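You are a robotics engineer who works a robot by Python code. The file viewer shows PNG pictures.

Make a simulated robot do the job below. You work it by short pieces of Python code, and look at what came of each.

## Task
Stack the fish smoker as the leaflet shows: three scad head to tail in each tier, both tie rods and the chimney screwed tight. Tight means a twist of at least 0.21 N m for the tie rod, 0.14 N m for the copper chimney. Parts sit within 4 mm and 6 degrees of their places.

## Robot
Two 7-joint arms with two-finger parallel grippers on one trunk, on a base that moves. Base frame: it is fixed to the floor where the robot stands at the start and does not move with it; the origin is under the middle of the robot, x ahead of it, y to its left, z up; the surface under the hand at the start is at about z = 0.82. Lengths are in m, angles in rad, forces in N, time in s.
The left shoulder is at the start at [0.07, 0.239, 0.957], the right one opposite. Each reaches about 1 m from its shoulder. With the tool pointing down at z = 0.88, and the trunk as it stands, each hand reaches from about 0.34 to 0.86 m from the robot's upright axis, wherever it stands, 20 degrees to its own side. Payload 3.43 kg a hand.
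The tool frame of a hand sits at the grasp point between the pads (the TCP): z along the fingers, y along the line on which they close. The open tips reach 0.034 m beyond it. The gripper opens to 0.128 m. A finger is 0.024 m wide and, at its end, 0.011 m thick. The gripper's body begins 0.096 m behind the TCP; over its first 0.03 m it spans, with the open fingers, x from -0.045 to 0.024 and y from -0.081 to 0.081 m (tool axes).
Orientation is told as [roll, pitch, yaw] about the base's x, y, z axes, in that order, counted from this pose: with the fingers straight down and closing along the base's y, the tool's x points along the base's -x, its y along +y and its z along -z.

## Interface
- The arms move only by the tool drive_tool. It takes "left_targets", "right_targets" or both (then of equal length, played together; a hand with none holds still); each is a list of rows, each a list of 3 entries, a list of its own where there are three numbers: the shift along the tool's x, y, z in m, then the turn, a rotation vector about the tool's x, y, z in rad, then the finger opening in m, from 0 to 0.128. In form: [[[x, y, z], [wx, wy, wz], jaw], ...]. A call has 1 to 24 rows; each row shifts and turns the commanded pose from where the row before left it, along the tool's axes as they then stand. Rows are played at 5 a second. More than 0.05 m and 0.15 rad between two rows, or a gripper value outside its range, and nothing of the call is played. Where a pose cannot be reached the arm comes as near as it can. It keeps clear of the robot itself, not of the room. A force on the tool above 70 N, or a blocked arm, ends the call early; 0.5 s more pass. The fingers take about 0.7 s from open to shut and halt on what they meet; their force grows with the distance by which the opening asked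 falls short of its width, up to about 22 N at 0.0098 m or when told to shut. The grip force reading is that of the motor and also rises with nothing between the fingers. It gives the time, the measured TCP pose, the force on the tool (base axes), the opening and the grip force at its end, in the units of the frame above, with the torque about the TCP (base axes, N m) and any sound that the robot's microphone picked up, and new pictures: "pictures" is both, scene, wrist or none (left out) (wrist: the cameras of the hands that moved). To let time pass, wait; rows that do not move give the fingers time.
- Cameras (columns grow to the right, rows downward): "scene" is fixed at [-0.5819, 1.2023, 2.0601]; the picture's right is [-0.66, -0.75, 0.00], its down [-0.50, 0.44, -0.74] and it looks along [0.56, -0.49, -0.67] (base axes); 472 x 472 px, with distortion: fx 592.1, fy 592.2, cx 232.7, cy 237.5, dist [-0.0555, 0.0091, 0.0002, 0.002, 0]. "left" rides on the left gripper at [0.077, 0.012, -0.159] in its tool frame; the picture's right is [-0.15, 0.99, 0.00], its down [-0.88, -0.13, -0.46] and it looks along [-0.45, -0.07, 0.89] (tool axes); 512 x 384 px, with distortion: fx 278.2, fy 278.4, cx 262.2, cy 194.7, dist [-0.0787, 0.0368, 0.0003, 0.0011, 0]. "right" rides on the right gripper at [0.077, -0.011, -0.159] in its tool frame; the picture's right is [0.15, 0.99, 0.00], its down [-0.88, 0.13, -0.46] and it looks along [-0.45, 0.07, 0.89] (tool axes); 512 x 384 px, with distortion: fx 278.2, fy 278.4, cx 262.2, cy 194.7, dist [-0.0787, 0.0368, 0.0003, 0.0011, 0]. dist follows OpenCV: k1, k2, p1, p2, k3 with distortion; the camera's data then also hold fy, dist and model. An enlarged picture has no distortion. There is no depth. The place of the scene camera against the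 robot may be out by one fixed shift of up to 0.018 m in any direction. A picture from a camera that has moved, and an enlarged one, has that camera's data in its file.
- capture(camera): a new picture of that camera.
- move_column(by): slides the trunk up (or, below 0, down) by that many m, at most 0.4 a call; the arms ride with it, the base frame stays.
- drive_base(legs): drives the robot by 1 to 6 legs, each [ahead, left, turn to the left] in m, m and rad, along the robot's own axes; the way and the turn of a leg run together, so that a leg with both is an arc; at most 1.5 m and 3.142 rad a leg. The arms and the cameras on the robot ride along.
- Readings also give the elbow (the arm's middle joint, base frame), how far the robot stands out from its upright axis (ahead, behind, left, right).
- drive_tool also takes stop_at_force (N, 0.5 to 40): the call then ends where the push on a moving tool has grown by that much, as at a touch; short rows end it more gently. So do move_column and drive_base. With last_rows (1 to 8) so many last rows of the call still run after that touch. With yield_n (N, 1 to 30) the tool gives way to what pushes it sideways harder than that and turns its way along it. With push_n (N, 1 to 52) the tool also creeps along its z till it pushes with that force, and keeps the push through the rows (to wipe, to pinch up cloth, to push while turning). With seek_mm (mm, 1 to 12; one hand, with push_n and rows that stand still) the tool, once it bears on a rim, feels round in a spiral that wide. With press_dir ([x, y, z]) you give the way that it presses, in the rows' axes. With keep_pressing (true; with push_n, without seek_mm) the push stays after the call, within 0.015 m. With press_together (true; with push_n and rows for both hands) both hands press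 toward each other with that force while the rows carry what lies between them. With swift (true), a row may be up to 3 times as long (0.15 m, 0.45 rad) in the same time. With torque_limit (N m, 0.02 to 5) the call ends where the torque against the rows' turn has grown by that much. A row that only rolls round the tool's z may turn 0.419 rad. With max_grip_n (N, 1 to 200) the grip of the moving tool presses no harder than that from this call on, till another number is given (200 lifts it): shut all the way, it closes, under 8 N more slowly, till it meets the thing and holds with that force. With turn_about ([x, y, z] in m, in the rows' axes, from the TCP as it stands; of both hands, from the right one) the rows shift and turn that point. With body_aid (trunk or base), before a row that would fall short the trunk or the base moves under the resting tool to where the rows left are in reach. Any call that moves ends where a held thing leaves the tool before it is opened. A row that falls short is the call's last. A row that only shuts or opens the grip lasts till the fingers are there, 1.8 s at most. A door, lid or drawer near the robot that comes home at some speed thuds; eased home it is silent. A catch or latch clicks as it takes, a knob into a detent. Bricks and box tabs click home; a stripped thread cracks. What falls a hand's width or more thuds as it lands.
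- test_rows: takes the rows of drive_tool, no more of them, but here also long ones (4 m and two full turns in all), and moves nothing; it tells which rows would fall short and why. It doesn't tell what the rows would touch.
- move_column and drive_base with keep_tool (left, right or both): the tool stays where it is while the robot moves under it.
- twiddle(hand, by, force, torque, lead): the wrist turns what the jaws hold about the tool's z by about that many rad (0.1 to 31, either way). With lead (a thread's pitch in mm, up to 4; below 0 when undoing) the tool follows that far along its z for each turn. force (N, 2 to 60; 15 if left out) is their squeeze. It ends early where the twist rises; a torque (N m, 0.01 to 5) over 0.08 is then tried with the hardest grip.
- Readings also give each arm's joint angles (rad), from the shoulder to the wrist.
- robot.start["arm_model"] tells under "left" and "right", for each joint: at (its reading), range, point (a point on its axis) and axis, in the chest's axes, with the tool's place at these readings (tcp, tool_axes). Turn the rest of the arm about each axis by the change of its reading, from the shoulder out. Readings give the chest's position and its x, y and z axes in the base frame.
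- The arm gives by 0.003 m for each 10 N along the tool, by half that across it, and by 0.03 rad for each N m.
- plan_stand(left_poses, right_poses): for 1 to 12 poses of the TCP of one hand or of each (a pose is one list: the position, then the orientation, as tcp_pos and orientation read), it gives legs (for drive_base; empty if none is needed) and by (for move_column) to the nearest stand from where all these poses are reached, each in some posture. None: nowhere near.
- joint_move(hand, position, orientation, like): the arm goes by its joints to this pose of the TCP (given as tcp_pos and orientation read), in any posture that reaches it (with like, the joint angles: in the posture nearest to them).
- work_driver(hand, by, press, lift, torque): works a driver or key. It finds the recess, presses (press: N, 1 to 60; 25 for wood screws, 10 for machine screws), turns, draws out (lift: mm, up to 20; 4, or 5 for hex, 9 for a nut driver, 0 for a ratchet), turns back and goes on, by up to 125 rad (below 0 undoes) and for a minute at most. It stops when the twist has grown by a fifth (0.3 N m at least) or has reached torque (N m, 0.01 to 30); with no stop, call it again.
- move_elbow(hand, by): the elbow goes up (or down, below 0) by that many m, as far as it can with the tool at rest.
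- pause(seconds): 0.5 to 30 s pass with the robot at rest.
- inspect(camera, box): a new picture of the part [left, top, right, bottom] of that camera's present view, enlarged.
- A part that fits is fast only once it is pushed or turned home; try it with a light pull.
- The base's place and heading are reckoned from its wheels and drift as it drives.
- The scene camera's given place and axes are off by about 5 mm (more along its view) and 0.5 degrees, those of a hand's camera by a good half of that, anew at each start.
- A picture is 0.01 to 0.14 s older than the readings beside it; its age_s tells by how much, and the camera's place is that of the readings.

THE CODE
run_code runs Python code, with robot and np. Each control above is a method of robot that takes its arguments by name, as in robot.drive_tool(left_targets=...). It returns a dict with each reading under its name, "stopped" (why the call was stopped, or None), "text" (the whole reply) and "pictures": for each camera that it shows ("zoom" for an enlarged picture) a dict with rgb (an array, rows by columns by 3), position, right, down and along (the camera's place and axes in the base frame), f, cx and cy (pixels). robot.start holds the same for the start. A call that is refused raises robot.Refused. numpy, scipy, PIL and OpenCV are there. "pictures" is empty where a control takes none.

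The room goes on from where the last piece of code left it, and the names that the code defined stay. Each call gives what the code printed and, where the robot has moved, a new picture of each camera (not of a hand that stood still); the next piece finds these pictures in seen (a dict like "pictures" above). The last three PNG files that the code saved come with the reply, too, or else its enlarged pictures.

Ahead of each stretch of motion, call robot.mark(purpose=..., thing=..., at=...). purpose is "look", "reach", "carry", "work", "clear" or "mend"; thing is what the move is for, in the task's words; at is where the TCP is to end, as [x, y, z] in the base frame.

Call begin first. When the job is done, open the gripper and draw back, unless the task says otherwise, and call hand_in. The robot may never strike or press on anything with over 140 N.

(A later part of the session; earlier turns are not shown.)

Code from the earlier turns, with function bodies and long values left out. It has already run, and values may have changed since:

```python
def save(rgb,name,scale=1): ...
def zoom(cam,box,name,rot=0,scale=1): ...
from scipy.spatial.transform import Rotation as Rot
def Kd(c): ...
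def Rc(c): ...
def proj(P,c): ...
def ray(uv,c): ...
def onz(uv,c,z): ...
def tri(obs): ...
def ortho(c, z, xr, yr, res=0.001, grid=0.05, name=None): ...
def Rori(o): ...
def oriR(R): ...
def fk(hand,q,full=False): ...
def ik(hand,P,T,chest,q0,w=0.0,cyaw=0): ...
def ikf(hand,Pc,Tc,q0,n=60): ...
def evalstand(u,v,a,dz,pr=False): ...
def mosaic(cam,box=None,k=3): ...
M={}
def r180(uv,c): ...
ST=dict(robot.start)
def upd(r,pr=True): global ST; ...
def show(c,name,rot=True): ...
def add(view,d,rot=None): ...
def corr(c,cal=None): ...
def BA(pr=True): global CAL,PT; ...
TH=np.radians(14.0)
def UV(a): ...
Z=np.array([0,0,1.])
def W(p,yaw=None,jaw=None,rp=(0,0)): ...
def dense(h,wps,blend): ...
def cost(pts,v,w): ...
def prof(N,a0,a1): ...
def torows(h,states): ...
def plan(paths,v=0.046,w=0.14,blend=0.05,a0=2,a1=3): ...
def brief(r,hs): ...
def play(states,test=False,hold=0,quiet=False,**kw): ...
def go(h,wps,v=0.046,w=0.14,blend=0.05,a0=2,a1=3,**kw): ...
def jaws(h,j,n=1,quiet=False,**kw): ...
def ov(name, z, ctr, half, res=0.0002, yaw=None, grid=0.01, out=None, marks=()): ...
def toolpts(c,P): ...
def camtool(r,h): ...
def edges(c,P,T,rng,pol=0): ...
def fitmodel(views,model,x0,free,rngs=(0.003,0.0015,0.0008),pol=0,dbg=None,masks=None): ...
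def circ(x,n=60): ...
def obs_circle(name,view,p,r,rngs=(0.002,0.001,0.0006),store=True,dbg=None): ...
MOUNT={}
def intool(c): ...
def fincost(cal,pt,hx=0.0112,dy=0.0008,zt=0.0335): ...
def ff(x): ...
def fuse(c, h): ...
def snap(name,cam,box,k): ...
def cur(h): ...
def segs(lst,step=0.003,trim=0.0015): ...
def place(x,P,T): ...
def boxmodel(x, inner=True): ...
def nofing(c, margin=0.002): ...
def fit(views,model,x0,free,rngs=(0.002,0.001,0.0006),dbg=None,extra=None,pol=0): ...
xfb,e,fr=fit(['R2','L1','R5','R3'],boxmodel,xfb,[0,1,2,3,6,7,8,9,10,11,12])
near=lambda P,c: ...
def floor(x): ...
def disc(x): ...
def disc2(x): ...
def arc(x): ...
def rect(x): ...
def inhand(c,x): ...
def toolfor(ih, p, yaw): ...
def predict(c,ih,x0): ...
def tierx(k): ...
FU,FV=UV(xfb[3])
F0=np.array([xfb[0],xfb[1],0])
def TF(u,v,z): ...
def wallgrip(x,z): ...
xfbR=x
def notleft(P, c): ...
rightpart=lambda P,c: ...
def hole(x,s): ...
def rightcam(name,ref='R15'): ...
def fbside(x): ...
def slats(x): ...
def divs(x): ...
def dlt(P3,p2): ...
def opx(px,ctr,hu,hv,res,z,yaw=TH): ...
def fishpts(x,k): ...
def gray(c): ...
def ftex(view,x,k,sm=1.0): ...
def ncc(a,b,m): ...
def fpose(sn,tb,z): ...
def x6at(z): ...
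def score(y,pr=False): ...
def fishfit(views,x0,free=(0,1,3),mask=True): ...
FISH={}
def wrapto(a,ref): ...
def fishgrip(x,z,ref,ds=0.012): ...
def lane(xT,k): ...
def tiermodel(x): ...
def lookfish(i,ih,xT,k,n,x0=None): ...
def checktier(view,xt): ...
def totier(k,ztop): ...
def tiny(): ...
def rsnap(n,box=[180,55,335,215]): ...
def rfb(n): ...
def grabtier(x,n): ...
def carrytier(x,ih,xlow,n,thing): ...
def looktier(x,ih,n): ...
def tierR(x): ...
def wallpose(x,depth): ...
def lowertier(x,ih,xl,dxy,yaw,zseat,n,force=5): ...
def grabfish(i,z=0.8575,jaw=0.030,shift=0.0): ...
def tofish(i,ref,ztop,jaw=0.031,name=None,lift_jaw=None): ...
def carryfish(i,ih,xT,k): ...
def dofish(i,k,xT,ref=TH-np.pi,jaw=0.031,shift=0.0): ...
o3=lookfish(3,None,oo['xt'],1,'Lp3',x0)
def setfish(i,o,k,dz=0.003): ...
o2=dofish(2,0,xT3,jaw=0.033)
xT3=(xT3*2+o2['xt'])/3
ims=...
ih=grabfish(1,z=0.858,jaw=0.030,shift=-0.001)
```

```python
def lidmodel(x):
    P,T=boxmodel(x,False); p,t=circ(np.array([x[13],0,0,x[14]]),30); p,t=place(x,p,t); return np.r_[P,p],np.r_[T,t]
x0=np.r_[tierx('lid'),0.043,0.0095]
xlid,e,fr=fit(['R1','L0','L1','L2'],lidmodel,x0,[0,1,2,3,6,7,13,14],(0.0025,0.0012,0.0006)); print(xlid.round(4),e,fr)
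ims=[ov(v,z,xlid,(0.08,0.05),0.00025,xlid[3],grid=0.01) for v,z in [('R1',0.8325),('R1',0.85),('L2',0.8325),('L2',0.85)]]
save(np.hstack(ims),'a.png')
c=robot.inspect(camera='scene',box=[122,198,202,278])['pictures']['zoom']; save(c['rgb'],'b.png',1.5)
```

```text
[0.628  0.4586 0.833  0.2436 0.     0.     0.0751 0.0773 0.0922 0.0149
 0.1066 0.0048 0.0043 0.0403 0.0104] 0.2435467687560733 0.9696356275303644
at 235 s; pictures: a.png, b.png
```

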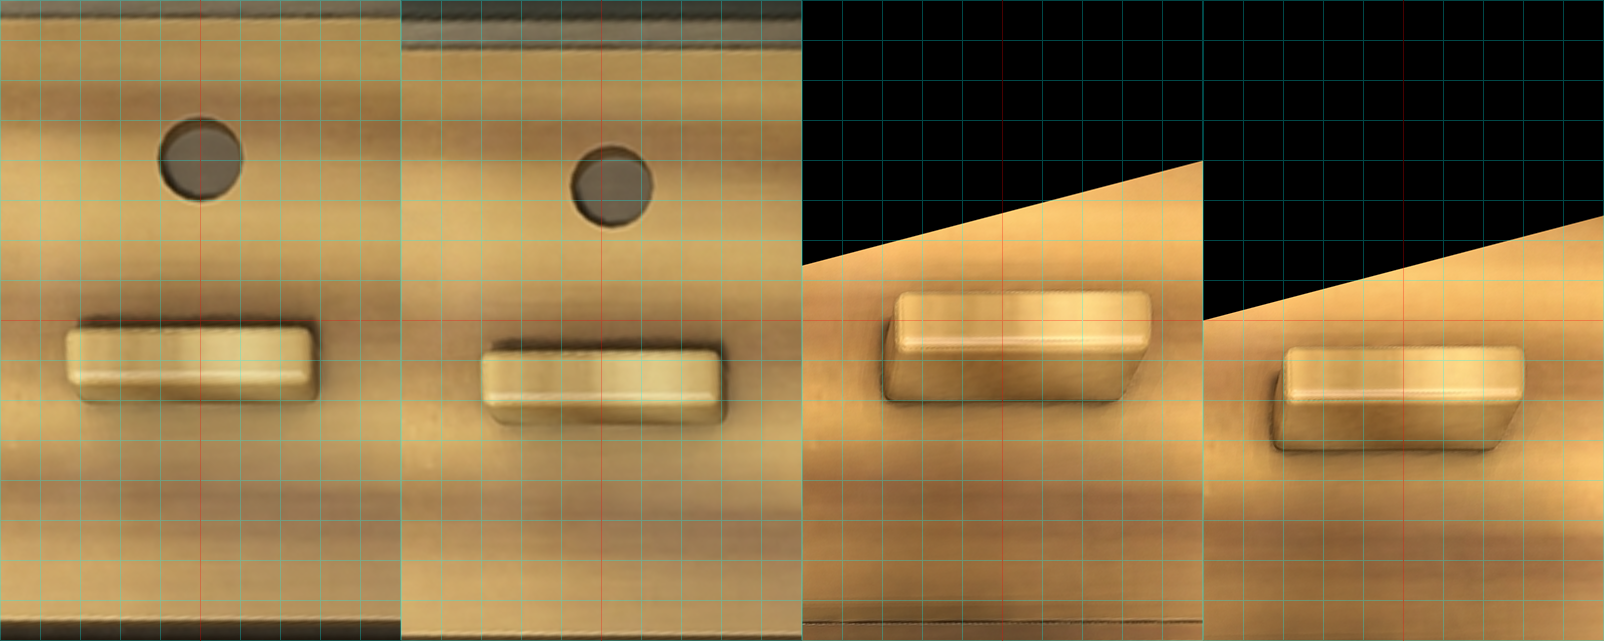

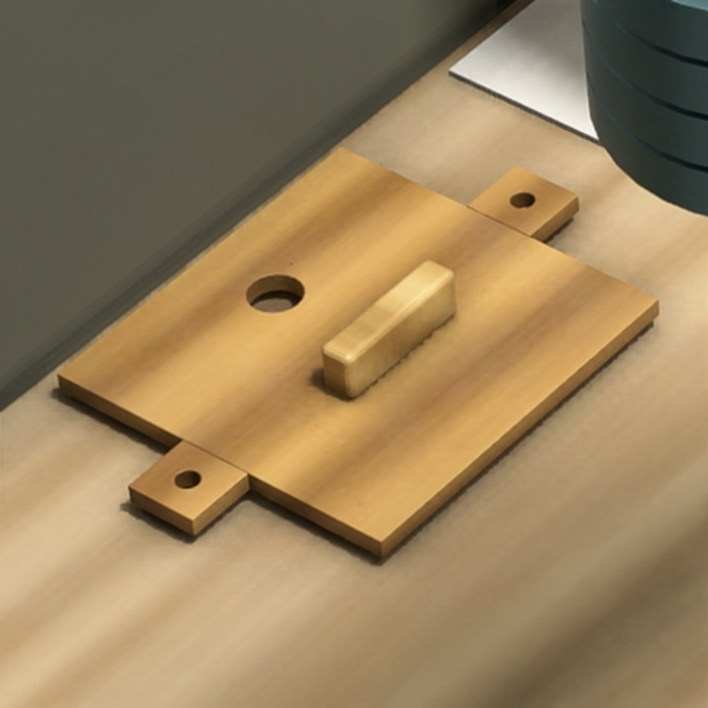

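```python
def lidgrip(x,z): u,v=UV(x[3]); p=x[:3]-u*0.0138; return np.array([p[0],p[1],z])
s=cur('left'); g=lidgrip(xlid,0.90); y=xlid[3]-np.pi/2; zs=1.0016+0.034+0.028
robot.mark(purpose='reach',thing='lid',at=[g[0],g[1],0.870])
m=s[:3]+(g-s[:3])*0.55
st=plan({'left':[W([s[0]+0.001,s[1],zs]),W([m[0],m[1],zs],y,0.036),W([g[0],g[1],0.95]),W(g,y)]},blend=[0.026,0.05,0.03],a1=4)
rt=robot.test_rows(left_targets=torows('left',st['left'])); print(rt['text'])
if 'every row' in rt['text']:
    r=play(st)
    c=snap('Ll1','left',[100,0,470,255],3); xl1,e,fr=fit(['Ll1'],lidmodel,xlid,[0,1,2,3],(0.003,0.0015,0.0007)); print(xl1[:4],e,fr)
    c=rsnap('R20'); show(c,'a.png')
```

```text
every row is in reach
t=238.6 stopped=None
 left p=[0.6171, 0.4553, 0.9006] o=[-0.005, -0.007, -1.327] F=[-0.4, -0.6, 0.3] T=[0.02, -0.02, 0.0] w=0.0356 g=0.1 q=[1.47, 0.26, -1.54, 0.8, 1.51, -1.5, -1.02] elb=[0.28, 0.53, 1.17]
 left joints allow a turn about the tool's z of: [1.92, -4.014]
[0.62614326 0.45784188 0.83395949 0.24460748] 0.41114215395535375 0.8820224719101124
at 239 s; pictures: scene, left, a.png
```

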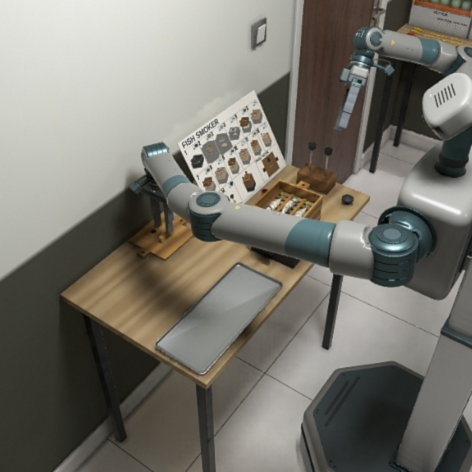

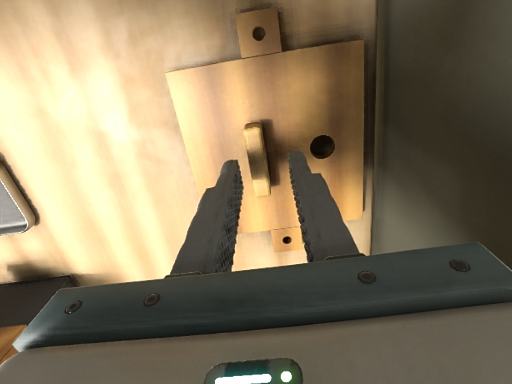

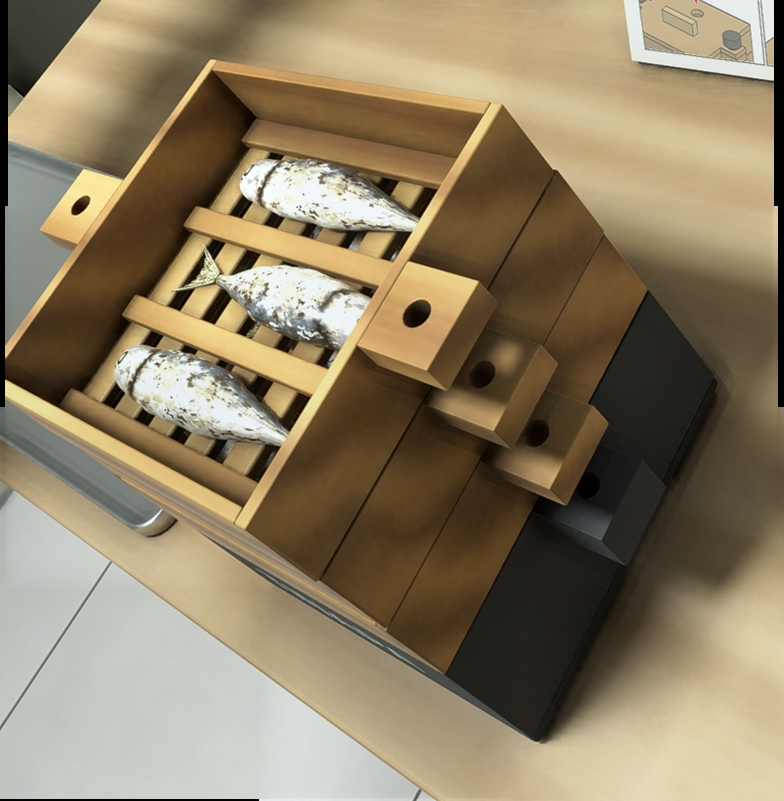

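```python
def lug(sgn):
    def m(x):
        lw,le,hs=0.0149,0.1066,0.0922
        P,T=segs([((-lw,sgn*le,0),(lw,sgn*le,0),10),((-lw,sgn*0.09,0),(-lw,sgn*le,0),8),((lw,sgn*0.097,0),(lw,sgn*le,0),4)])
        p,t=circ(np.array([0,sgn*hs,0,0.0046]),24); return place(x,np.r_[P,p],np.r_[T,t])
    return m
for v in ['RrC','R20']:
    ref=None
    for k in range(4):
        x0=np.r_[0.3526,0.1891,0.8887+0.0371*k,0.269,0,0]; x,e,fr=fit([v],lug(-1),x0,[0,1],(0.002,0.001,0.0006))
        if ref is None: ref=x
        print(v,k,'u %.1f v %.1f'%((x-ref)[:3]@FU*1000,(x-ref)[:3]@FV*1000),round(e,2),round(fr,2))
x0=np.r_[0.352,0.190,0.9996,0.273,0,0,xfb[6:]]; xr3,e,fr=fit(['R20'],boxmodel,x0,[0,1,2,3],(0.002,0.001,0.0006)); print(xr3[:4],rfb('R20')[:2])
save(np.ascontiguousarray(np.rot90(robot.inspect(camera='right',box=[205,100,275,152])['pictures']['zoom']['rgb'],2)),'a.png',2)
c=robot.inspect(camera='scene',box=[245,180,325,260])['pictures']['zoom']; save(c['rgb'],'b.png',1.5)
```

```text
RrC 0 u 0.0 v 0.0 0.22 0.93
RrC 1 u 0.8 v 0.2 0.28 0.95
RrC 2 u 1.4 v 0.0 0.25 0.96
RrC 3 u 0.3 v 0.4 0.11 1.0
R20 0 u 0.0 v 0.0 0.22 0.93
R20 1 u -0.1 v 0.3 0.28 0.96
R20 2 u 0.5 v 0.1 0.24 0.96
R20 3 u -0.6 v 0.5 0.1 1.0
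[0.35129567 0.18913608 0.99991754 0.27475991] [0.35255366 0.18900158]
at 239 s; pictures: a.png, b.png
```

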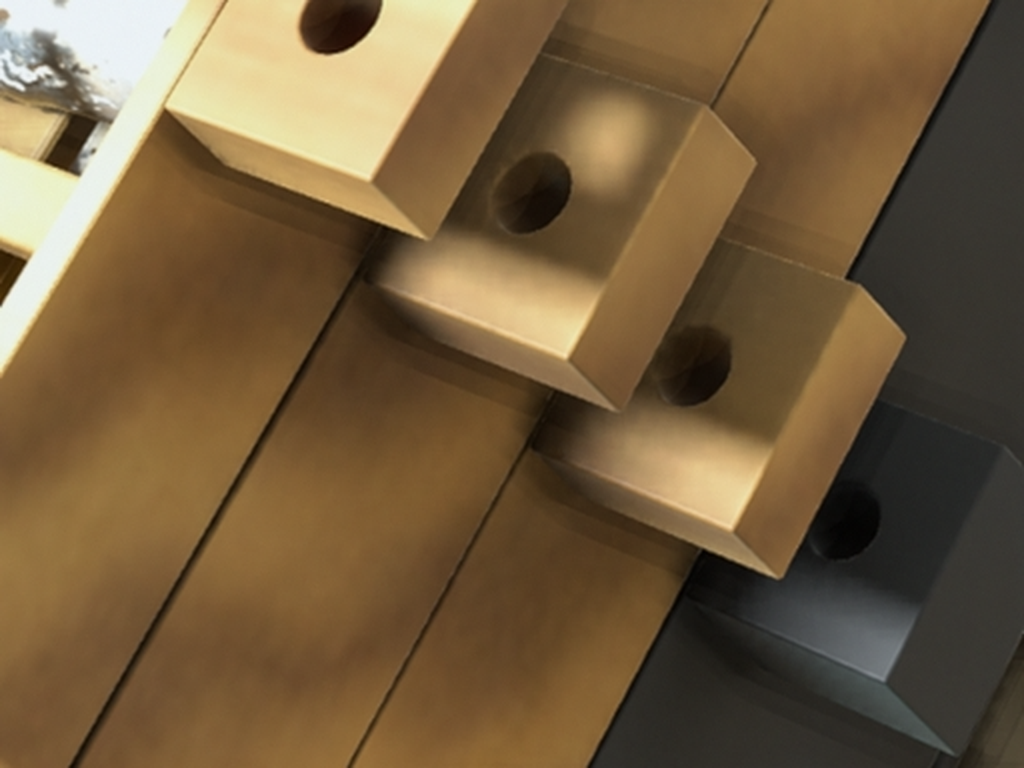

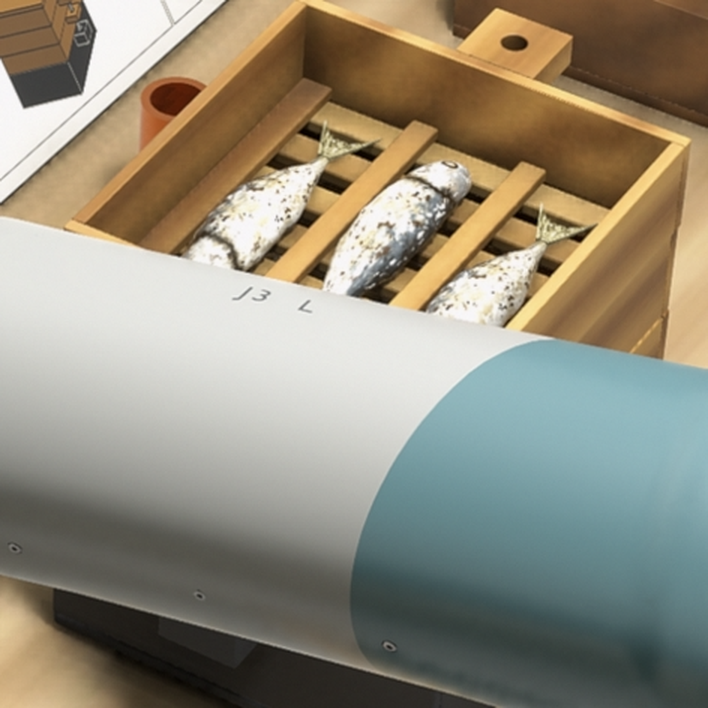

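```python
g=lidgrip((xl1+xlid)/2,0.8705); y=xl1[3]-np.pi/2
r=go('left',[W([g[0],g[1],0.885],y,0.032),W(g,y)],v=0.012,blend=0.006,a0=1,a1=3,quiet=True)
r=jaws('left',0.0,n=2,max_grip_n=200)
c=snap('Ll2','left',[100,0,470,255],3); x,e,fr=fit(['Ll2'],lidmodel,xl1,[0,1,2,3],(0.003,0.0015,0.0007)); ih=inhand(c,x); print(x[:4],e,fr,ih[0])
def looklid(x,ih,n):
    c=snap('L'+n,'left',[100,0,470,255],3)
    xl,e,fr=fit(['L'+n],lidmodel,predict(c,ih,x),[0,1,2,3,4,5],(0.002,0.001,0.0006)); print('left ',xl[:6].round(4),round(e,2),round(fr,2))
    rsnap('R'+n,[180,70,335,235]); x0=xl.copy(); x0[:3]+=(xfbR-xfb)[:3]
    xr,e,fr=fit(['R'+n],lidmodel,x0,[0,1,2,3,4,5],(0.0018,0.001,0.0006),extra=notleft); print('right',xr[:6].round(4),round(e,2),round(fr,2),'fb',rfb('R'+n)[:2].round(4))
    show(M['R'+n],'a.png'); return xl,xr,inhand(c,xl)
if 0.010<ST['left_width']<0.016:
    p0=cur('left')[:3]; tg,o=toolfor(ih,[0.3518,0.1906,1.0016+0.008+0.015],0.271); zs=tg[2]+0.016
    robot.mark(purpose='carry',thing='lid',at=[tg[0],tg[1],tg[2]-0.015])
    m=TF(0.20,0.125,zs)
    st=plan({'left':[W([p0[0]-0.003,p0[1],0.95],None,0.0),W(m,o[2],rp=o[:2]),W([tg[0],tg[1],zs],o[2],rp=o[:2]),W(tg,o[2],rp=o[:2])]},v=0.03,blend=[0.04,0.04,0.012],a0=3,a1=4); print(len(st['left']))
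    for s in st['left'][::2]: print(np.round([(s[:3]-F0)@FU+0.0138,(s[:3]-F0)@FV,s[2]-0.05],3),end=' ')
# the leaflet's plane and left edge
cR=corr(M['R1']); cS=corr(M['S0'])
print([np.round([(p-F0)@FU,(p-F0)@FV,p[2]],3) for p in (PT['leaf_bl'],PT['leaf_br'])])
c=snap('S3','scene',[165,80,290,230],3); show(c,'a.png')
```

```text
t=240.7 stopped=None
 left p=[0.6118, 0.4546, 0.8695] o=[0.004, 0.001, -1.327] F=[0.8, 1.1, 0.2] T=[0.08, 0.16, -0.03] w=0.0135 g=22.3 q=[1.43, 0.27, -1.55, 0.82, 1.48, -1.46, -1.0] elb=[0.28, 0.53, 1.15]
 left joints allow a turn about the tool's z of: [1.92, -4.014]
[0.62667644 0.45825097 0.83345834 0.24445255] 0.5500530466981949 0.6942675159235668 [-0.0001728   0.01521829  0.03615287]
21
[0.334 0.186 0.826] [0.332 0.186 0.867] [0.312 0.176 0.92 ] [0.275 0.157 0.961] [0.238 0.138 1.001] [0.193 0.113 1.026] [0.142 0.084 1.027] [0.092 0.055 1.027] [0.042 0.026 1.027] [0.002 0.003 1.025] [-0.002  0.     1.011] [array([0.22 , 0.042, 0.827]), array([ 0.21 , -0.376,  0.829])]
at 241 s; pictures: scene, left, a.png
```

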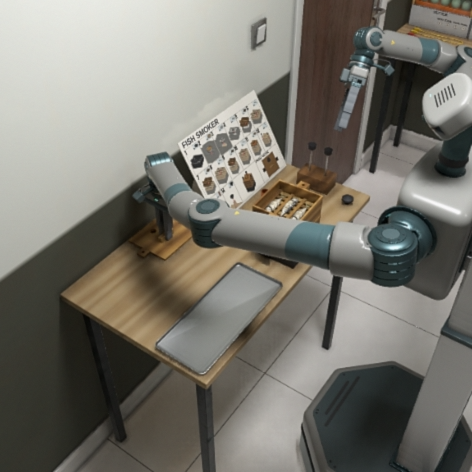

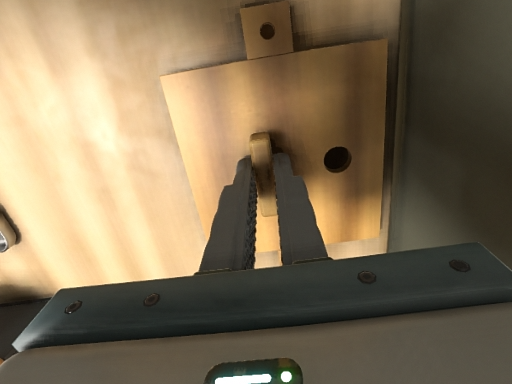

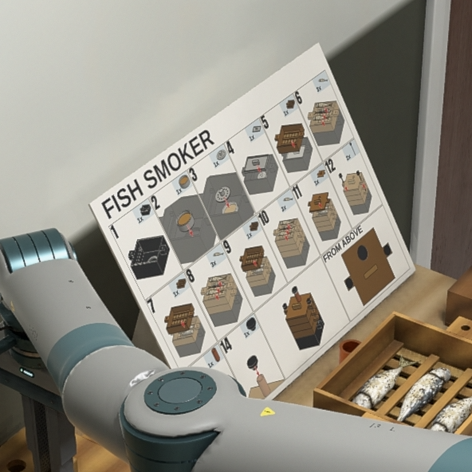

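```python
m=TF(0.15,0.185,zs)
st=plan({'left':[W([p0[0]-0.003,p0[1]+0.002,0.93],None,0.0),W(m,o[2],rp=o[:2]),W([tg[0],tg[1],zs],o[2],rp=o[:2]),W(tg,o[2],rp=o[:2])]},v=0.03,blend=[0.035,0.04,0.012],a0=3,a1=4); print(len(st['left']))
for s in st['left'][::2]: print(np.round([(s[:3]-F0)@FU+0.0138,(s[:3]-F0)@FV,s[2]-0.05],3),end=' ')
if len(st['left'])<=24:
    r=play(st)
    if not r['stopped']: xl,xr,ih=looklid(x,ih,'hl')
```

```text
21
[0.334 0.186 0.826] [0.329 0.188 0.868] [0.292 0.187 0.915] [0.247 0.187 0.954] [0.202 0.186 0.993] [0.154 0.171 1.024] [0.113 0.128 1.027] [0.073 0.084 1.027] [0.033 0.039 1.027] [0.002 0.004 1.026] [-0.002  0.     1.011] t=245.3 stopped=None
 left p=[0.3361, 0.1893, 1.0632] o=[0.005, 0.001, -1.299] F=[-0.3, 0.3, -1.7] T=[-0.01, 0.02, 0.01] w=0.0135 g=22.0 q=[1.69, 0.25, -1.44, 1.99, 1.74, -1.67, 0.23] elb=[0.28, 0.52, 1.26]
 left joints allow a turn about the tool's z of: [3.142, -3.665]
left  [ 0.3505  0.1918  1.0268  0.2697 -0.0062 -0.0029] 0.32 0.94
right [ 0.3511  0.1905  1.0252  0.2705  0.0027 -0.0034] 0.24 1.0 fb [0.3525 0.1888]
at 245 s; pictures: scene, left, a.png
```

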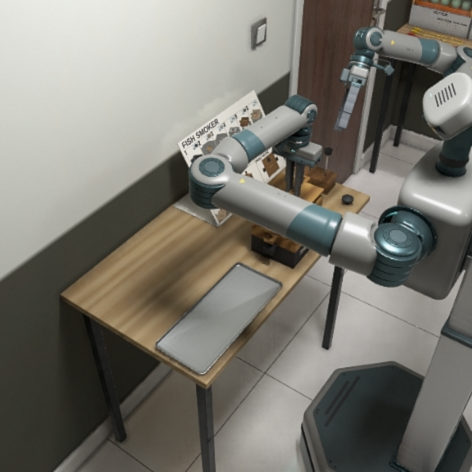

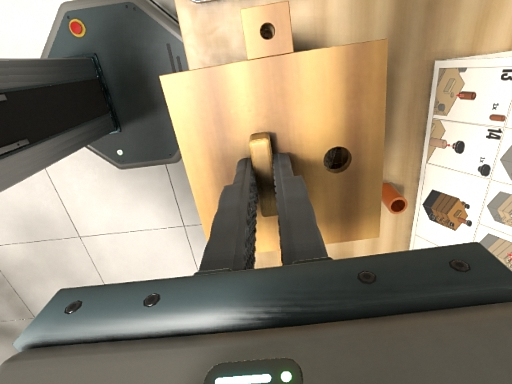

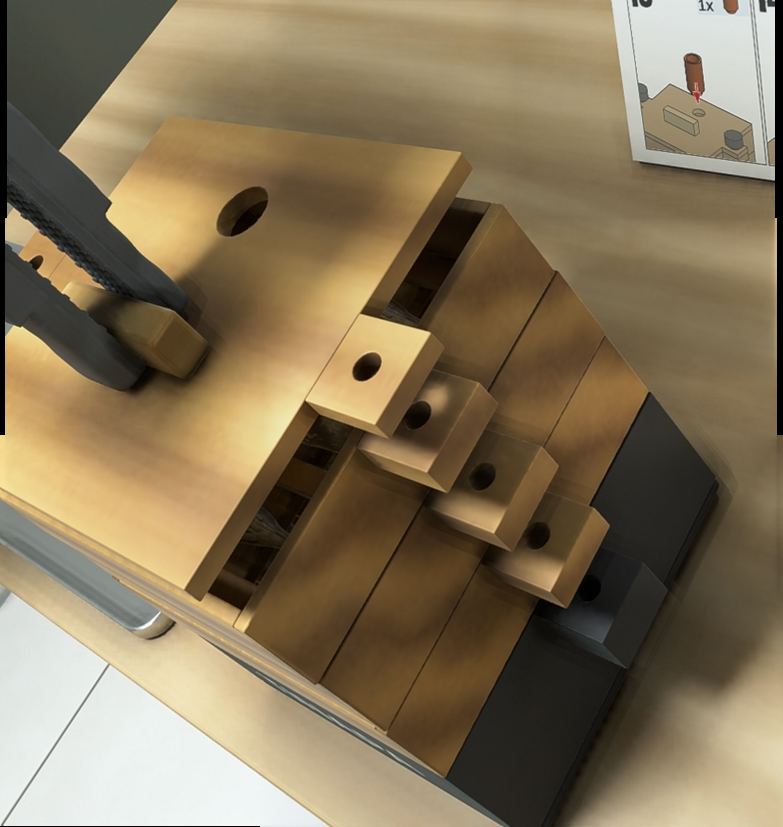

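```python
s=cur('left'); p=s[:3]+np.array([0.0008,-0.0011,0]); dz=xl[2]-1.0096
r=go('left',[W(p-Z*(dz-0.009),s[5]+0.0005,rp=(s[3]*0.5,s[4]*0.5)),W(p-Z*(dz+0.005),s[5]+0.0005,rp=(s[3]*0.5,s[4]*0.5))],v=0.003,blend=0.0015,a0=1,a1=1,stop_at_force=5)
xl,xr,ih=looklid(x,ih,'sl')
```

```text
t=247.7 stopped=stopped in row 9 (left hand): the force on the tool changed by as much as was asked; the commanded pose now lies on the row's line, as far along as the tool got
 left p=[0.3378, 0.1863, 1.0462] o=[0.005, 0.001, -1.298] F=[-2.1, 0.8, 2.1] T=[0.12, 0.08, 0.09] w=0.0135 g=22.0 q=[1.66, 0.25, -1.46, 2.0, 1.7, -1.66, 0.23] elb=[0.29, 0.52, 1.25]
 left joints allow a turn about the tool's z of: [3.142, -2.793] | stopped in row 9 (left hand): the force on the tool changed by as much as was asked; the commanded pose now lies on the row's line, as far along as the tool got
left  [ 0.3519  0.1903  1.0101  0.2707 -0.0045 -0.0031] 0.26 0.93
right [ 0.3524  0.1897  1.0075  0.2715  0.0031 -0.0019] 0.21 1.0 fb [0.3526 0.189 ]
at 248 s; pictures: scene, left, a.png
```

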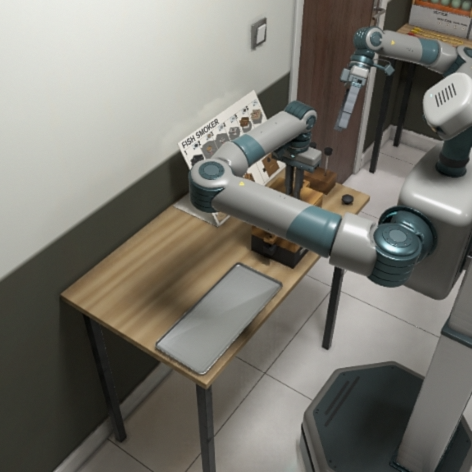

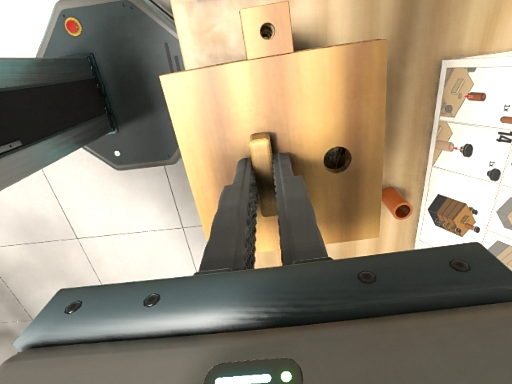

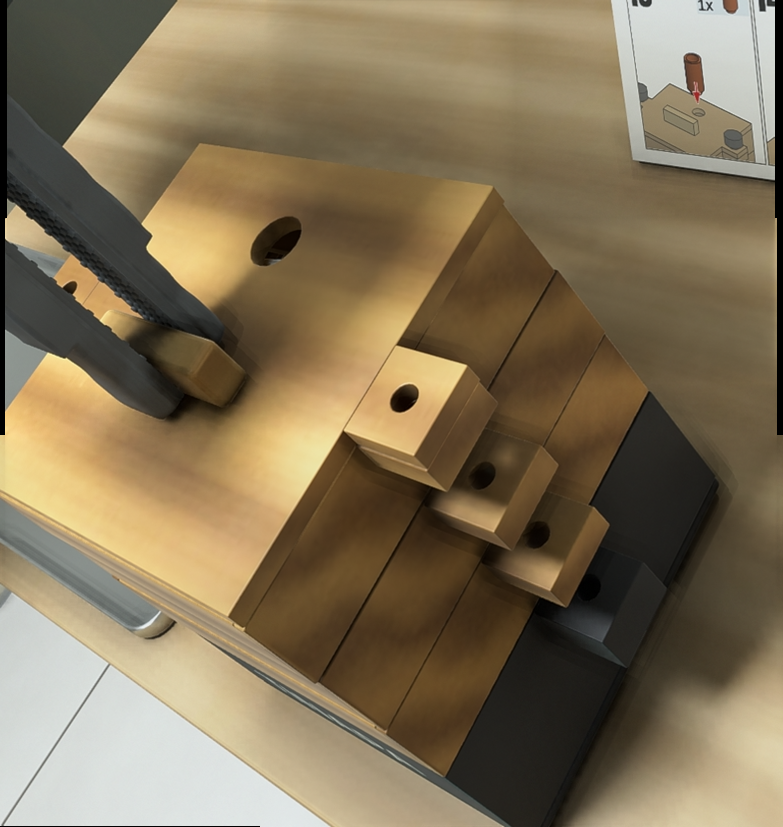

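```python
xLID=xl.copy(); xLID[4:6]=0
c=robot.inspect(camera='left',box=[235,0,320,64])['pictures']['zoom']; save(np.ascontiguousarray(np.rot90(c['rgb'],2)),'a.png',1.3)
c=snap('R21','right',[0,0,125,195],5); show(c,'b.png'); print(c['rgb'].shape)
c=snap('S4','scene',[290,130,368,208],6); show(c,'c.png')
```

```text
(953, 622, 3)
at 248 s; pictures: a.png, b.png, c.png
```

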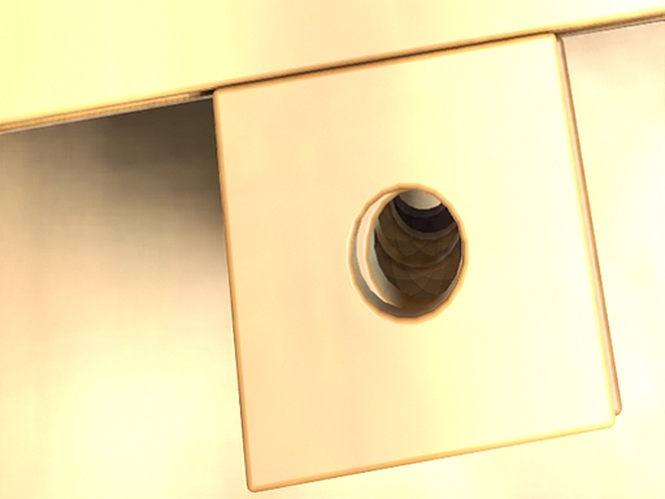

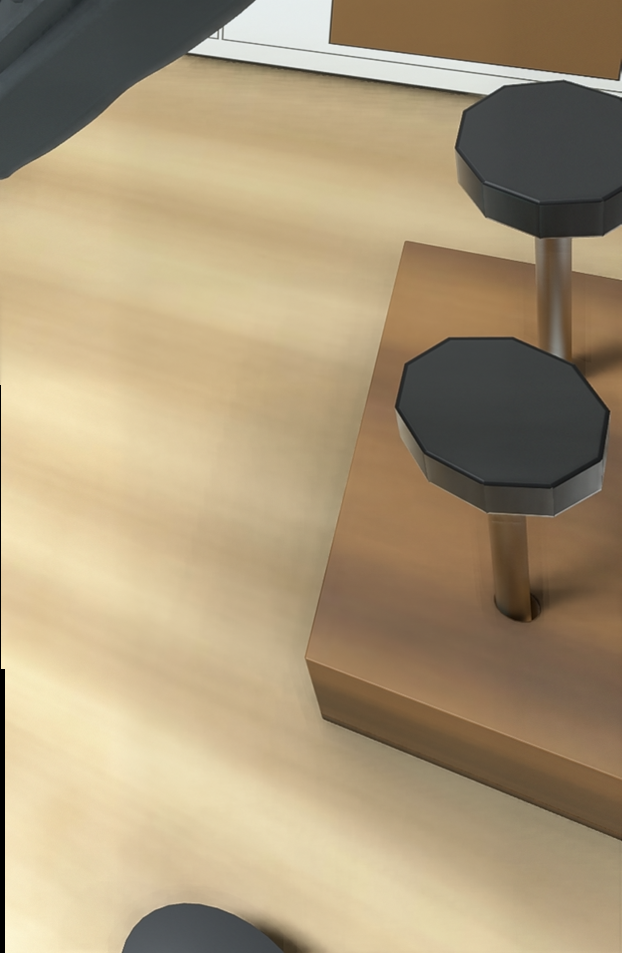

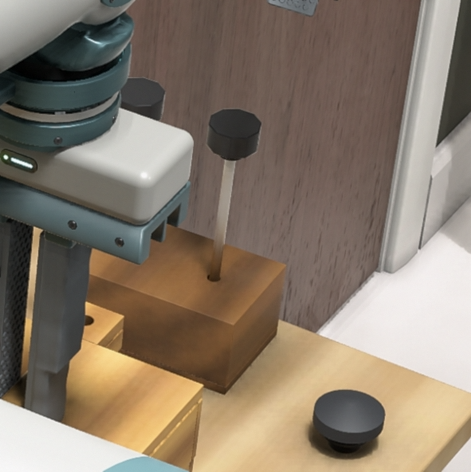

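```python
cR,cS,cS0=corr(M['R21']),corr(M['S4']),corr(M['S0'])
pn,e=tri([(r180((503,412),cR),cR),((234,122),cS)]); print('near knob',pn.round(4),e)
pf,e=tri([(r180((551,142),cR),cR),((1319,127),cS0)]); print('far knob',pf.round(4),e)
ph,e=tri([(r180((517,606),cR),cR),((214,277),cS)]); print('near hole',ph.round(4),e,'far hole',PT['rodA_hole'].round(4))
def deca(x):
    a=np.arange(11)*np.pi/5+np.pi/10; Vx=np.c_[np.cos(a),np.sin(a),0*a]*x[6]/np.cos(np.pi/10)
    return place(x,*segs([(Vx[i],Vx[i+1],5) for i in range(10)],trim=0.001))
ROD={}
for nm,p,vx in [('near',pn,(609,411)),('far',pf,(456,148))]:
    q=onz(r180(vx,cR),cR,p[2])-p; a=(np.arctan2(q[1],q[0])-np.pi/10)%(np.pi/5); rr=np.linalg.norm(q)*np.cos(np.pi/10)
    x,e,fr=fit(['R21'],deca,np.r_[p,a,0,0,rr],[0,1,3,6],(0.001,0.0006,0.0004)); ROD[nm]=x; print(nm,x.round(4),np.degrees(x[3]).round(1),e,fr)
# shank width, knob height
print('shank',np.linalg.norm(onz(r180((488,530),cR),cR,0.915)-onz(r180((526,530),cR),cR,0.915)))
for z in (0.012,0.014,0.016,0.018): print(z,r180(proj(onz(r180((486,485),cR),cR,pn[2])-Z*z,cR)[0],cR))
pc,e=tri([((349,411),cS),(r180((207,953),cR),cR)]); print('cap',pc,e); tiny()
```

```text
near knob [ 0.4788 -0.1276  0.9791] [0.0008840033519046759, 0.0008840033519047204]
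far knob [ 0.5366 -0.1098  0.9781] [0.00047608021000646776, 0.00047608021000607127]
near hole [ 0.481  -0.1288  0.8715] [0.0005111021648135111, 0.0005111021648133385] far hole [ 0.5391 -0.1107  0.8712]
near [ 0.4783 -0.1271  0.9791  0.605   0.      0.      0.0142] 34.7 0.21082261908203984 0.8571428571428571
far [ 0.5366 -0.1099  0.9781 -0.0162  0.      0.      0.0144] -0.9 0.25700789711025557 0.8857142857142857
shank 0.006253496551227619
0.012 (np.float64(486.7821329321803), np.float64(510.7789441309845))
0.014 (np.float64(486.9080458098838), np.float64(514.9290072547069))
0.016 (np.float64(487.03273856979126), np.float64(519.0388555412931))
0.018 (np.float64(487.15622886112374), np.float64(523.1090707054868))
cap [ 0.37059577 -0.11789013  0.84517758] [0.0045460899655554885, 0.004546089965555519]
at 248 s; pictures: z.png
```

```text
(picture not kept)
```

```python
def rodyaw(x,ref): return x[3]-np.pi/2+np.pi/5*np.round((ref-(x[3]-np.pi/2))/(np.pi/5))
sL=cur('left'); oL=np.array([0,-0.60,xfb[3]-np.pi/2]); Rl=Rori(oL); pLw=TF(-0.01,0.43,1.22)-Rl@MOUNT['left'][0]; print(pLw)
k=ROD['near']; y=rodyaw(k,0.3)
paths={'left':[W([sL[0],sL[1],1.10],None,0.04),W(pLw,oL[2],0.128,rp=oL[:2])],'right':[W([k[0],k[1],1.10],y,0.05),W([k[0],k[1],1.028],y,0.044)]}
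st=plan(paths,v=0.04,w=0.12,blend={'left':0.03,'right':0.05},a1=4)
rt=robot.test_rows(**{h+'_targets':torows(h,s) for h,s in st.items()}); print(len(st['left']),rt['text'])
if 'every row' in rt['text']:
    robot.mark(purpose='clear',thing='lid',at=pLw.tolist())
    r=jaws('left',0.034,quiet=True)
    st=plan(paths,v=0.04,w=0.12,blend={'left':0.03,'right':0.05},a1=4)
    robot.mark(purpose='reach',thing='tie rod',at=[k[0],k[1],1.001])
    r=play(st)
    c=snap('R22','right',[190,60,340,255],4); show(c,'a.png')
    c=snap('L20','left',[190,90,340,260],4); show(c,'b.png')
    for nm in ROD:
        x,e,fr=fit(['R22'],deca,ROD[nm],[0,1,2,3],(0.003,0.0015,0.0006)); print(nm,x.round(4),e,fr)
```

```text
[0.2581702  0.45137563 1.13211444]
11 every row is in reach
t=252.0 stopped=None
 left p=[0.2607, 0.4537, 1.1314] o=[-0.008, -0.597, -1.303] F=[-0.4, -0.4, 0.2] T=[0.04, 0.03, -0.02] w=0.1259 g=0.1 q=[1.42, 1.2, -1.0, 2.18, 2.08, -1.43, -0.5] elb=[-0.02, 0.77, 1.2]
 right p=[0.4787, -0.1259, 1.0302] o=[-0.001, 0.004, 0.293] F=[0.1, 0.5, 0.1] T=[-0.01, 0.0, 0.0] w=0.0450 g=0.1 q=[1.77, 1.09, -1.66, 2.0, -1.45, 1.61, -2.3] elb=[0.3, -0.42, 1.25]
 left joints allow a turn about the tool's z of: [2.618, -3.665] | right joints allow a turn about the tool's z of: [5.236, -0.698]
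near [ 0.4781 -0.1258  0.9811  0.6014  0.      0.      0.0142] 0.2207688433575188 0.8
far [ 0.5364 -0.1085  0.9796 -0.0225  0.      0.      0.0144] 0.2794808639558368 0.9
at 252 s; pictures: scene, right, left, a.png, b.png
```

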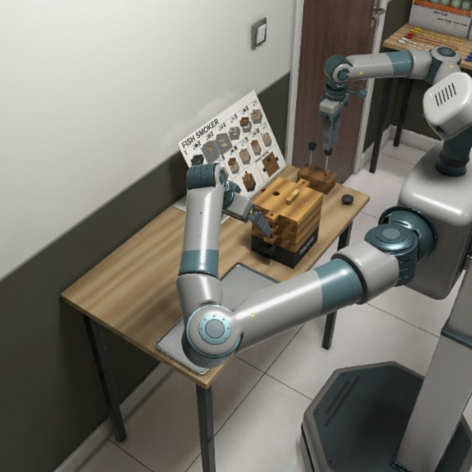

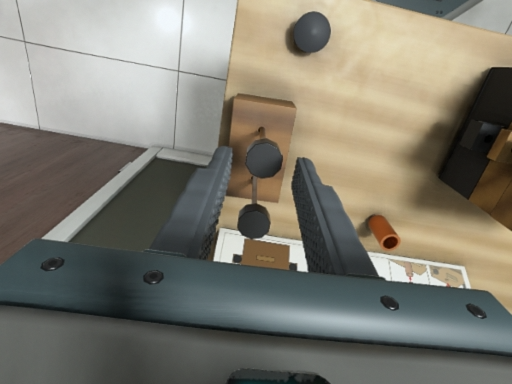

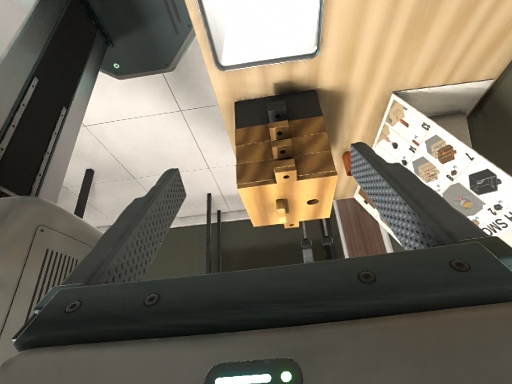

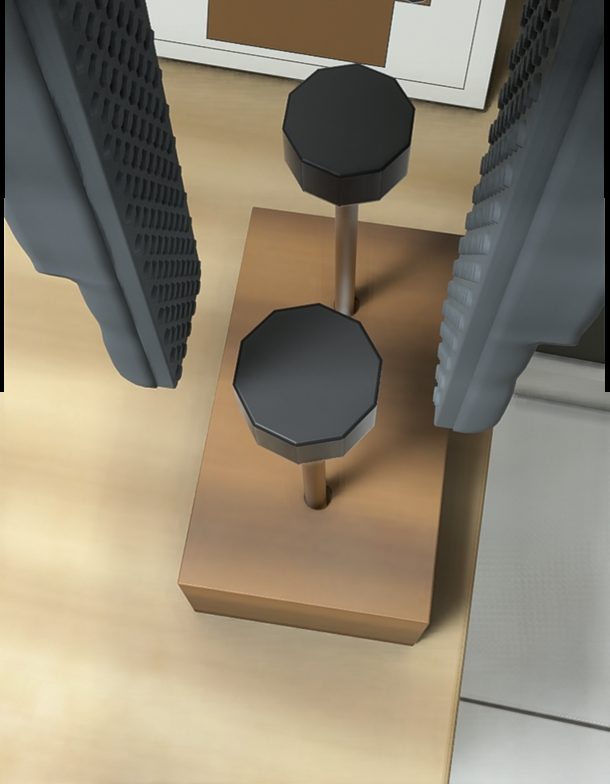

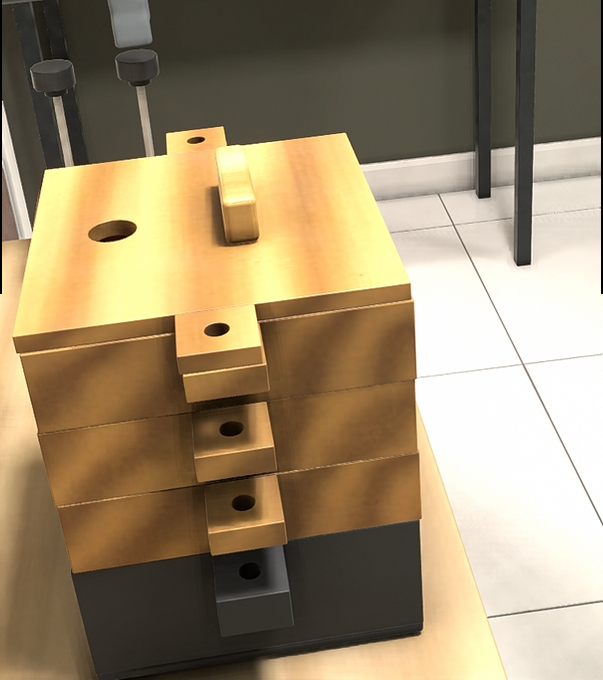

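```python
def leftlugs(v):
    ref=None; out=[]
    for k,z in enumerate([0.8906,0.9277,0.9647,1.0096]):
        x0=np.r_[0.3522,0.1905,z,0.27,0,0]; x,e,fr=fit([v],lug(1),x0,[0,1],(0.003,0.0015,0.0007))
        if ref is None: ref=x
        out.append(x); print(v,k,x[:2].round(4),'u %.1f v %.1f'%((x-ref)[:3]@FU*1000,(x-ref)[:3]@FV*1000),round(e,2),round(fr,2))
    return out
LL=leftlugs('L20')
xL20,e,fr=fit(['L20'],lidmodel,xLID,[0,1,2,3],(0.003,0.0015,0.0007)); print(xL20[:4],e,fr)
cR=corr(M['R22']); xn,e,fr=fit(['R22'],deca,ROD['near'],[0,1,2,3],(0.003,0.0015,0.0006)); xf,e,fr=fit(['R22'],deca,ROD['far'],[0,1,2,3],(0.003,0.0015,0.0006))
for z in (0.8715,0.873): print('rod at hole',onz(r180((315.5,498),cR),cR,z).round(4),'hole',onz(r180((318,496),cR),cR,z).round(4),'knob',xn[:3].round(4))
cL=corr(M['L20'])
def online(uv,c,pt,n): d=ray(uv,c); return c['position']+d*((pt-c['position'])@n)/(d@n)
for a,b,pt in [((141,90),(149,155),xn[:3]),((57,100),(68,165),xf[:3])]:
    A,B=[online(r180(q,cL),cL,pt,FV) for q in (a,b)]; print('lean in u per z',((A-B)@FU)/(A-B)[2],A.round(3),B.round(3))
```

```text
L20 0 [0.3523 0.1899] u 0.0 v 0.0 0.2 1.0
L20 1 [0.351  0.1901] u -1.2 v 0.5 0.27 1.0
L20 2 [0.3516 0.1902] u -0.6 v 0.5 0.26 1.0
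L20 3 [0.3519 0.1902] u -0.4 v 0.4 0.22 0.89
[0.35180718 0.1912588  1.01034298 0.27205905] 0.2774578670137856 0.9866666666666667
rod at hole [ 0.4807 -0.1269  0.8715] hole [ 0.4815 -0.1274  0.8715] knob [ 0.4781 -0.1258  0.9811]
rod at hole [ 0.4804 -0.1271  0.873 ] hole [ 0.4812 -0.1275  0.873 ] knob [ 0.4781 -0.1258  0.9811]
lean in u per z -0.034423658316069326 [ 0.478 -0.126  0.956] [ 0.48  -0.125  0.904]
lean in u per z -0.027691870069897883 [ 0.536 -0.109  0.956] [ 0.538 -0.108  0.905]
at 252 s; pictures: none, as the robot has not moved
```

```python
def grabrod(x,au,av,ref=0.3):
    a=au*FU+av*FV+Z; a/=np.linalg.norm(a); y=rodyaw(x,ref); top=np.array([x[0],x[1],0.980]); g=top+a*0.022
    r=go('right',[W(g+a*0.012,y,0.04,rp=(-av,au)),W(g,y,rp=(-av,au))],v=0.01,blend=0.005,a0=1,a1=3,quiet=True)
    r=jaws('right',0.0,n=2); return a
a=grabrod(xn,-0.024,0.015)
c=snap('R23','right',[215,100,320,200],5); show(c,'a.png')
xk,e,fr=fit(['R23'],deca,xn,[0,1,2,3],(0.002,0.001,0.0005)); knob_t=c['R'].T@(xk[:3]-c['tcp']); print(knob_t,e,fr)
HL=(hole(xL20,1)+hole(xLID,1)+hole(np.r_[LL[0][:6],xfb[6:]],1)*2)/4; HR=hole(xLID,-1); print(HL,HR)
def carryrod(a,H,n):
    s=cur('right'); Rg=Rori([0,0,s[5]]); tg=np.array([H[0],H[1],1.205])-Rg@np.array([knob_t[0],knob_t[1],0])
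    robot.mark(purpose='carry',thing='tie rod',at=[tg[0],tg[1],1.05])
    m=s[:3]+(tg-s[:3])*0.3
    st=plan({'right':[W(s[:3]+a*0.13,s[5],0.0,rp=s[3:5]),W([m[0],m[1],1.235]),W([tg[0],tg[1],1.235]),W(tg)]},v=0.036,blend=[0.05,0.04,0.02],a0=4,a1=4); print(len(st['right']))
    return play(st)
if 0.025<ST['right_width']<0.031:
    r=carryrod(a,HL,'1')
    c=snap('R24','right',[215,85,320,200],5); show(c,'b.png')
    c=snap('L21','left',[225,150,340,265],5); show(c,'c.png')
```

```text
t=254.1 stopped=None
 right p=[0.4772, -0.1238, 1.0038] o=[-0.021, -0.03, 0.283] F=[1.0, -0.6, 1.8] T=[-0.01, -0.05, 0.0] w=0.0287 g=22.2 q=[1.73, 1.1, -1.68, 2.04, -1.53, 1.56, -2.26] elb=[0.31, -0.42, 1.24]
 right joints allow a turn about the tool's z of: [5.236, -0.698]
[ 0.00059433 -0.00036419  0.02232943] 0.20486635800102243 0.8529411764705882
[0.32743821 0.27918876 0.95040996] [0.37657676 0.10140198 1.01009684]
21
t=259.6 stopped=None
 right p=[0.327, 0.278, 1.207] o=[-0.001, 0.001, 0.282] F=[0.3, 0.7, -0.8] T=[-0.01, -0.03, -0.01] w=0.0287 g=22.0 q=[2.09, 0.15, -1.54, 1.71, -1.05, 1.6, -1.62] elb=[0.37, -0.06, 1.42]
 right joints allow a turn about the tool's z of: [5.585, -1.396]
at 260 s; pictures: scene, right, a.png, b.png, c.png
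```

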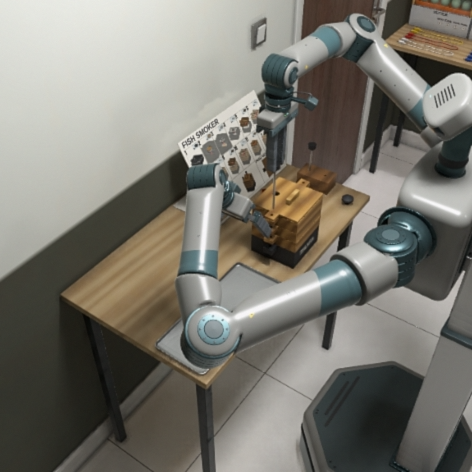

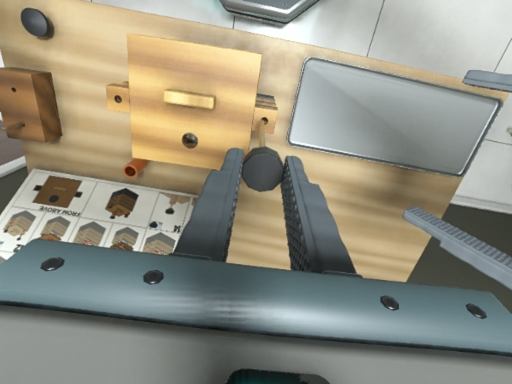

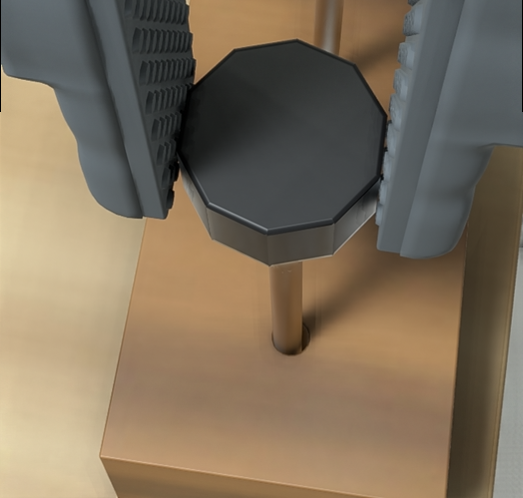

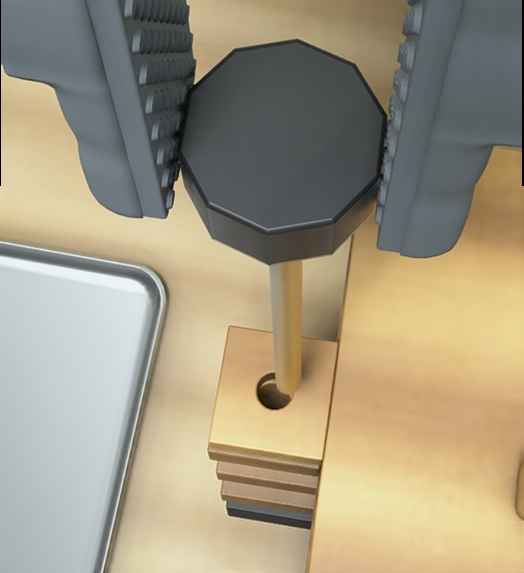

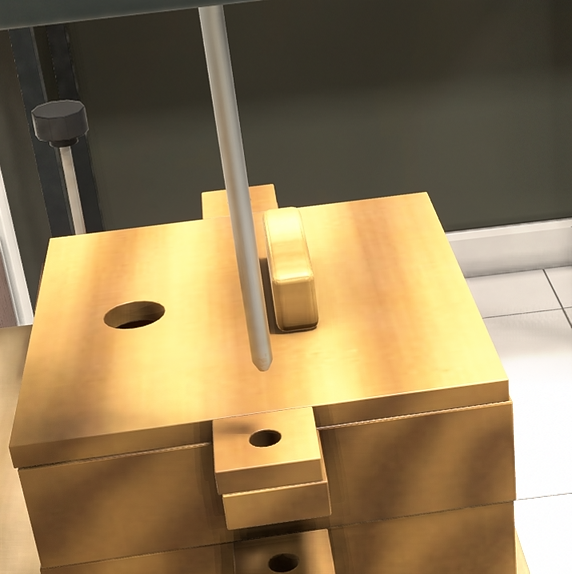

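```python
def regcam(view,model,x0,free=(0,1)):
    # camera shifted so that the lid stands at its reference place
    x,e,fr=fit([view],model,x0,list(free),(0.003,0.0015,0.0007)); c=corr(M[view]); c['position']=c['position']+(x0[:3]-x[:3]); print('reg',view,((x-x0)[:3]*1000).round(1),round(e,2),round(fr,2)); return c
def rodline(cR,lR,cL,lL,tipL):
    ns=[];ds=[]
    for c,l in ((cR,lR),(cL,lL)):
        n=np.cross(ray(r180(l[0],c),c),ray(r180(l[1],c),c)); n/=np.linalg.norm(n); ns.append(n); ds.append(n@c['position'])
    a=np.cross(*ns); a/=a[2]; tip=online(r180(tipL,cL),cL,cR['position'],ns[0]); return tip,a
xREF=xLID.copy(); xREF[:4]=[0.3519,0.1905,1.0098,0.2712]
def lidlug(sgn): return lambda x: lug(sgn)(x)
cR=regcam('R24',lug(1),xREF); cL=regcam('L21',lug(1),xREF)
tip,a=rodline(cR,((286,265),(288,388)),cL,((211,7),(262,355)),(264,371)); H=hole(xREF,1)
print('tip-hole u,v,z',(tip-H)@FU,(tip-H)@FV,(tip-H)[2],'lean u,v',a@FU,a@FV,'tip in tool',M['R24']['R'].T@(tip-M['R24']['tcp']))
kn=M['R24']['tcp']+M['R24']['R']@knob_t+(cR['position']-corr(M['R24'])['position']); a2=(kn-tip)/(kn-tip)[2]; print('knob-tip',np.linalg.norm(kn-tip),a2@FU,a2@FV,'knob-hole',(kn-H)@FU,(kn-H)@FV); tiny()
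```

```text
reg R24 [ 0.1 -0.4  0. ] 0.25 0.82
reg L21 [ 0.2 -0.   0. ] 0.21 0.89
tip-hole u,v,z -0.0023808087935499583 -0.0038410169471273467 0.019905430070751073 lean u,v 0.0069032527316961545 0.01238374314495009 tip in tool [ 0.00148609 -0.00171691  0.17616659]
knob-tip 0.153850243878814 0.007682727860483929 0.012441216772590396 knob-hole -0.0011989455778200749 -0.0019271373031436974
at 260 s; pictures: z.png
```

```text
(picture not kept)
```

```python
def rodmove(tip,a,tgt,gain=1.0):
    # tool pose that stands the rod upright with its tip at tgt
    s=cur('right'); R=Rori(s[3:6]); an=a/np.linalg.norm(a); dR=Rot.from_rotvec(np.cross(an,Z)*gain).as_matrix()
    t2=tip+(tgt-tip)*np.array([gain,gain,1]); p=t2+dR@(s[:3]-tip); o=oriR(dR@R); return p,o
p,o=rodmove(tip,(a+a2)/2,H-FU*0.0004+Z*0.004,0.85); print(p,o)
r=go('right',[W(p,o[2],rp=o[:2])],v=0.007,a0=1,a1=2)
c=snap('R25','right',[222,95,307,159],6); show(c,'a.png')
c=snap('L22','left',[240,160,325,260],6); show(c,'b.png')
```

```text
[0.32741138 0.2788087  1.18997957] [ 0.00976448 -0.00411187  0.28250401]
t=260.9 stopped=None
 right p=[0.328, 0.2795, 1.1897] o=[0.013, -0.007, 0.282] F=[0.2, -0.4, 0.7] T=[0.0, 0.01, 0.02] w=0.0287 g=21.8 q=[2.06, 0.16, -1.55, 1.74, -1.09, 1.57, -1.6] elb=[0.38, -0.06, 1.41]
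 right joints allow a turn about the tool's z of: [5.585, -1.396]
at 261 s; pictures: scene, right, a.png, b.png
```

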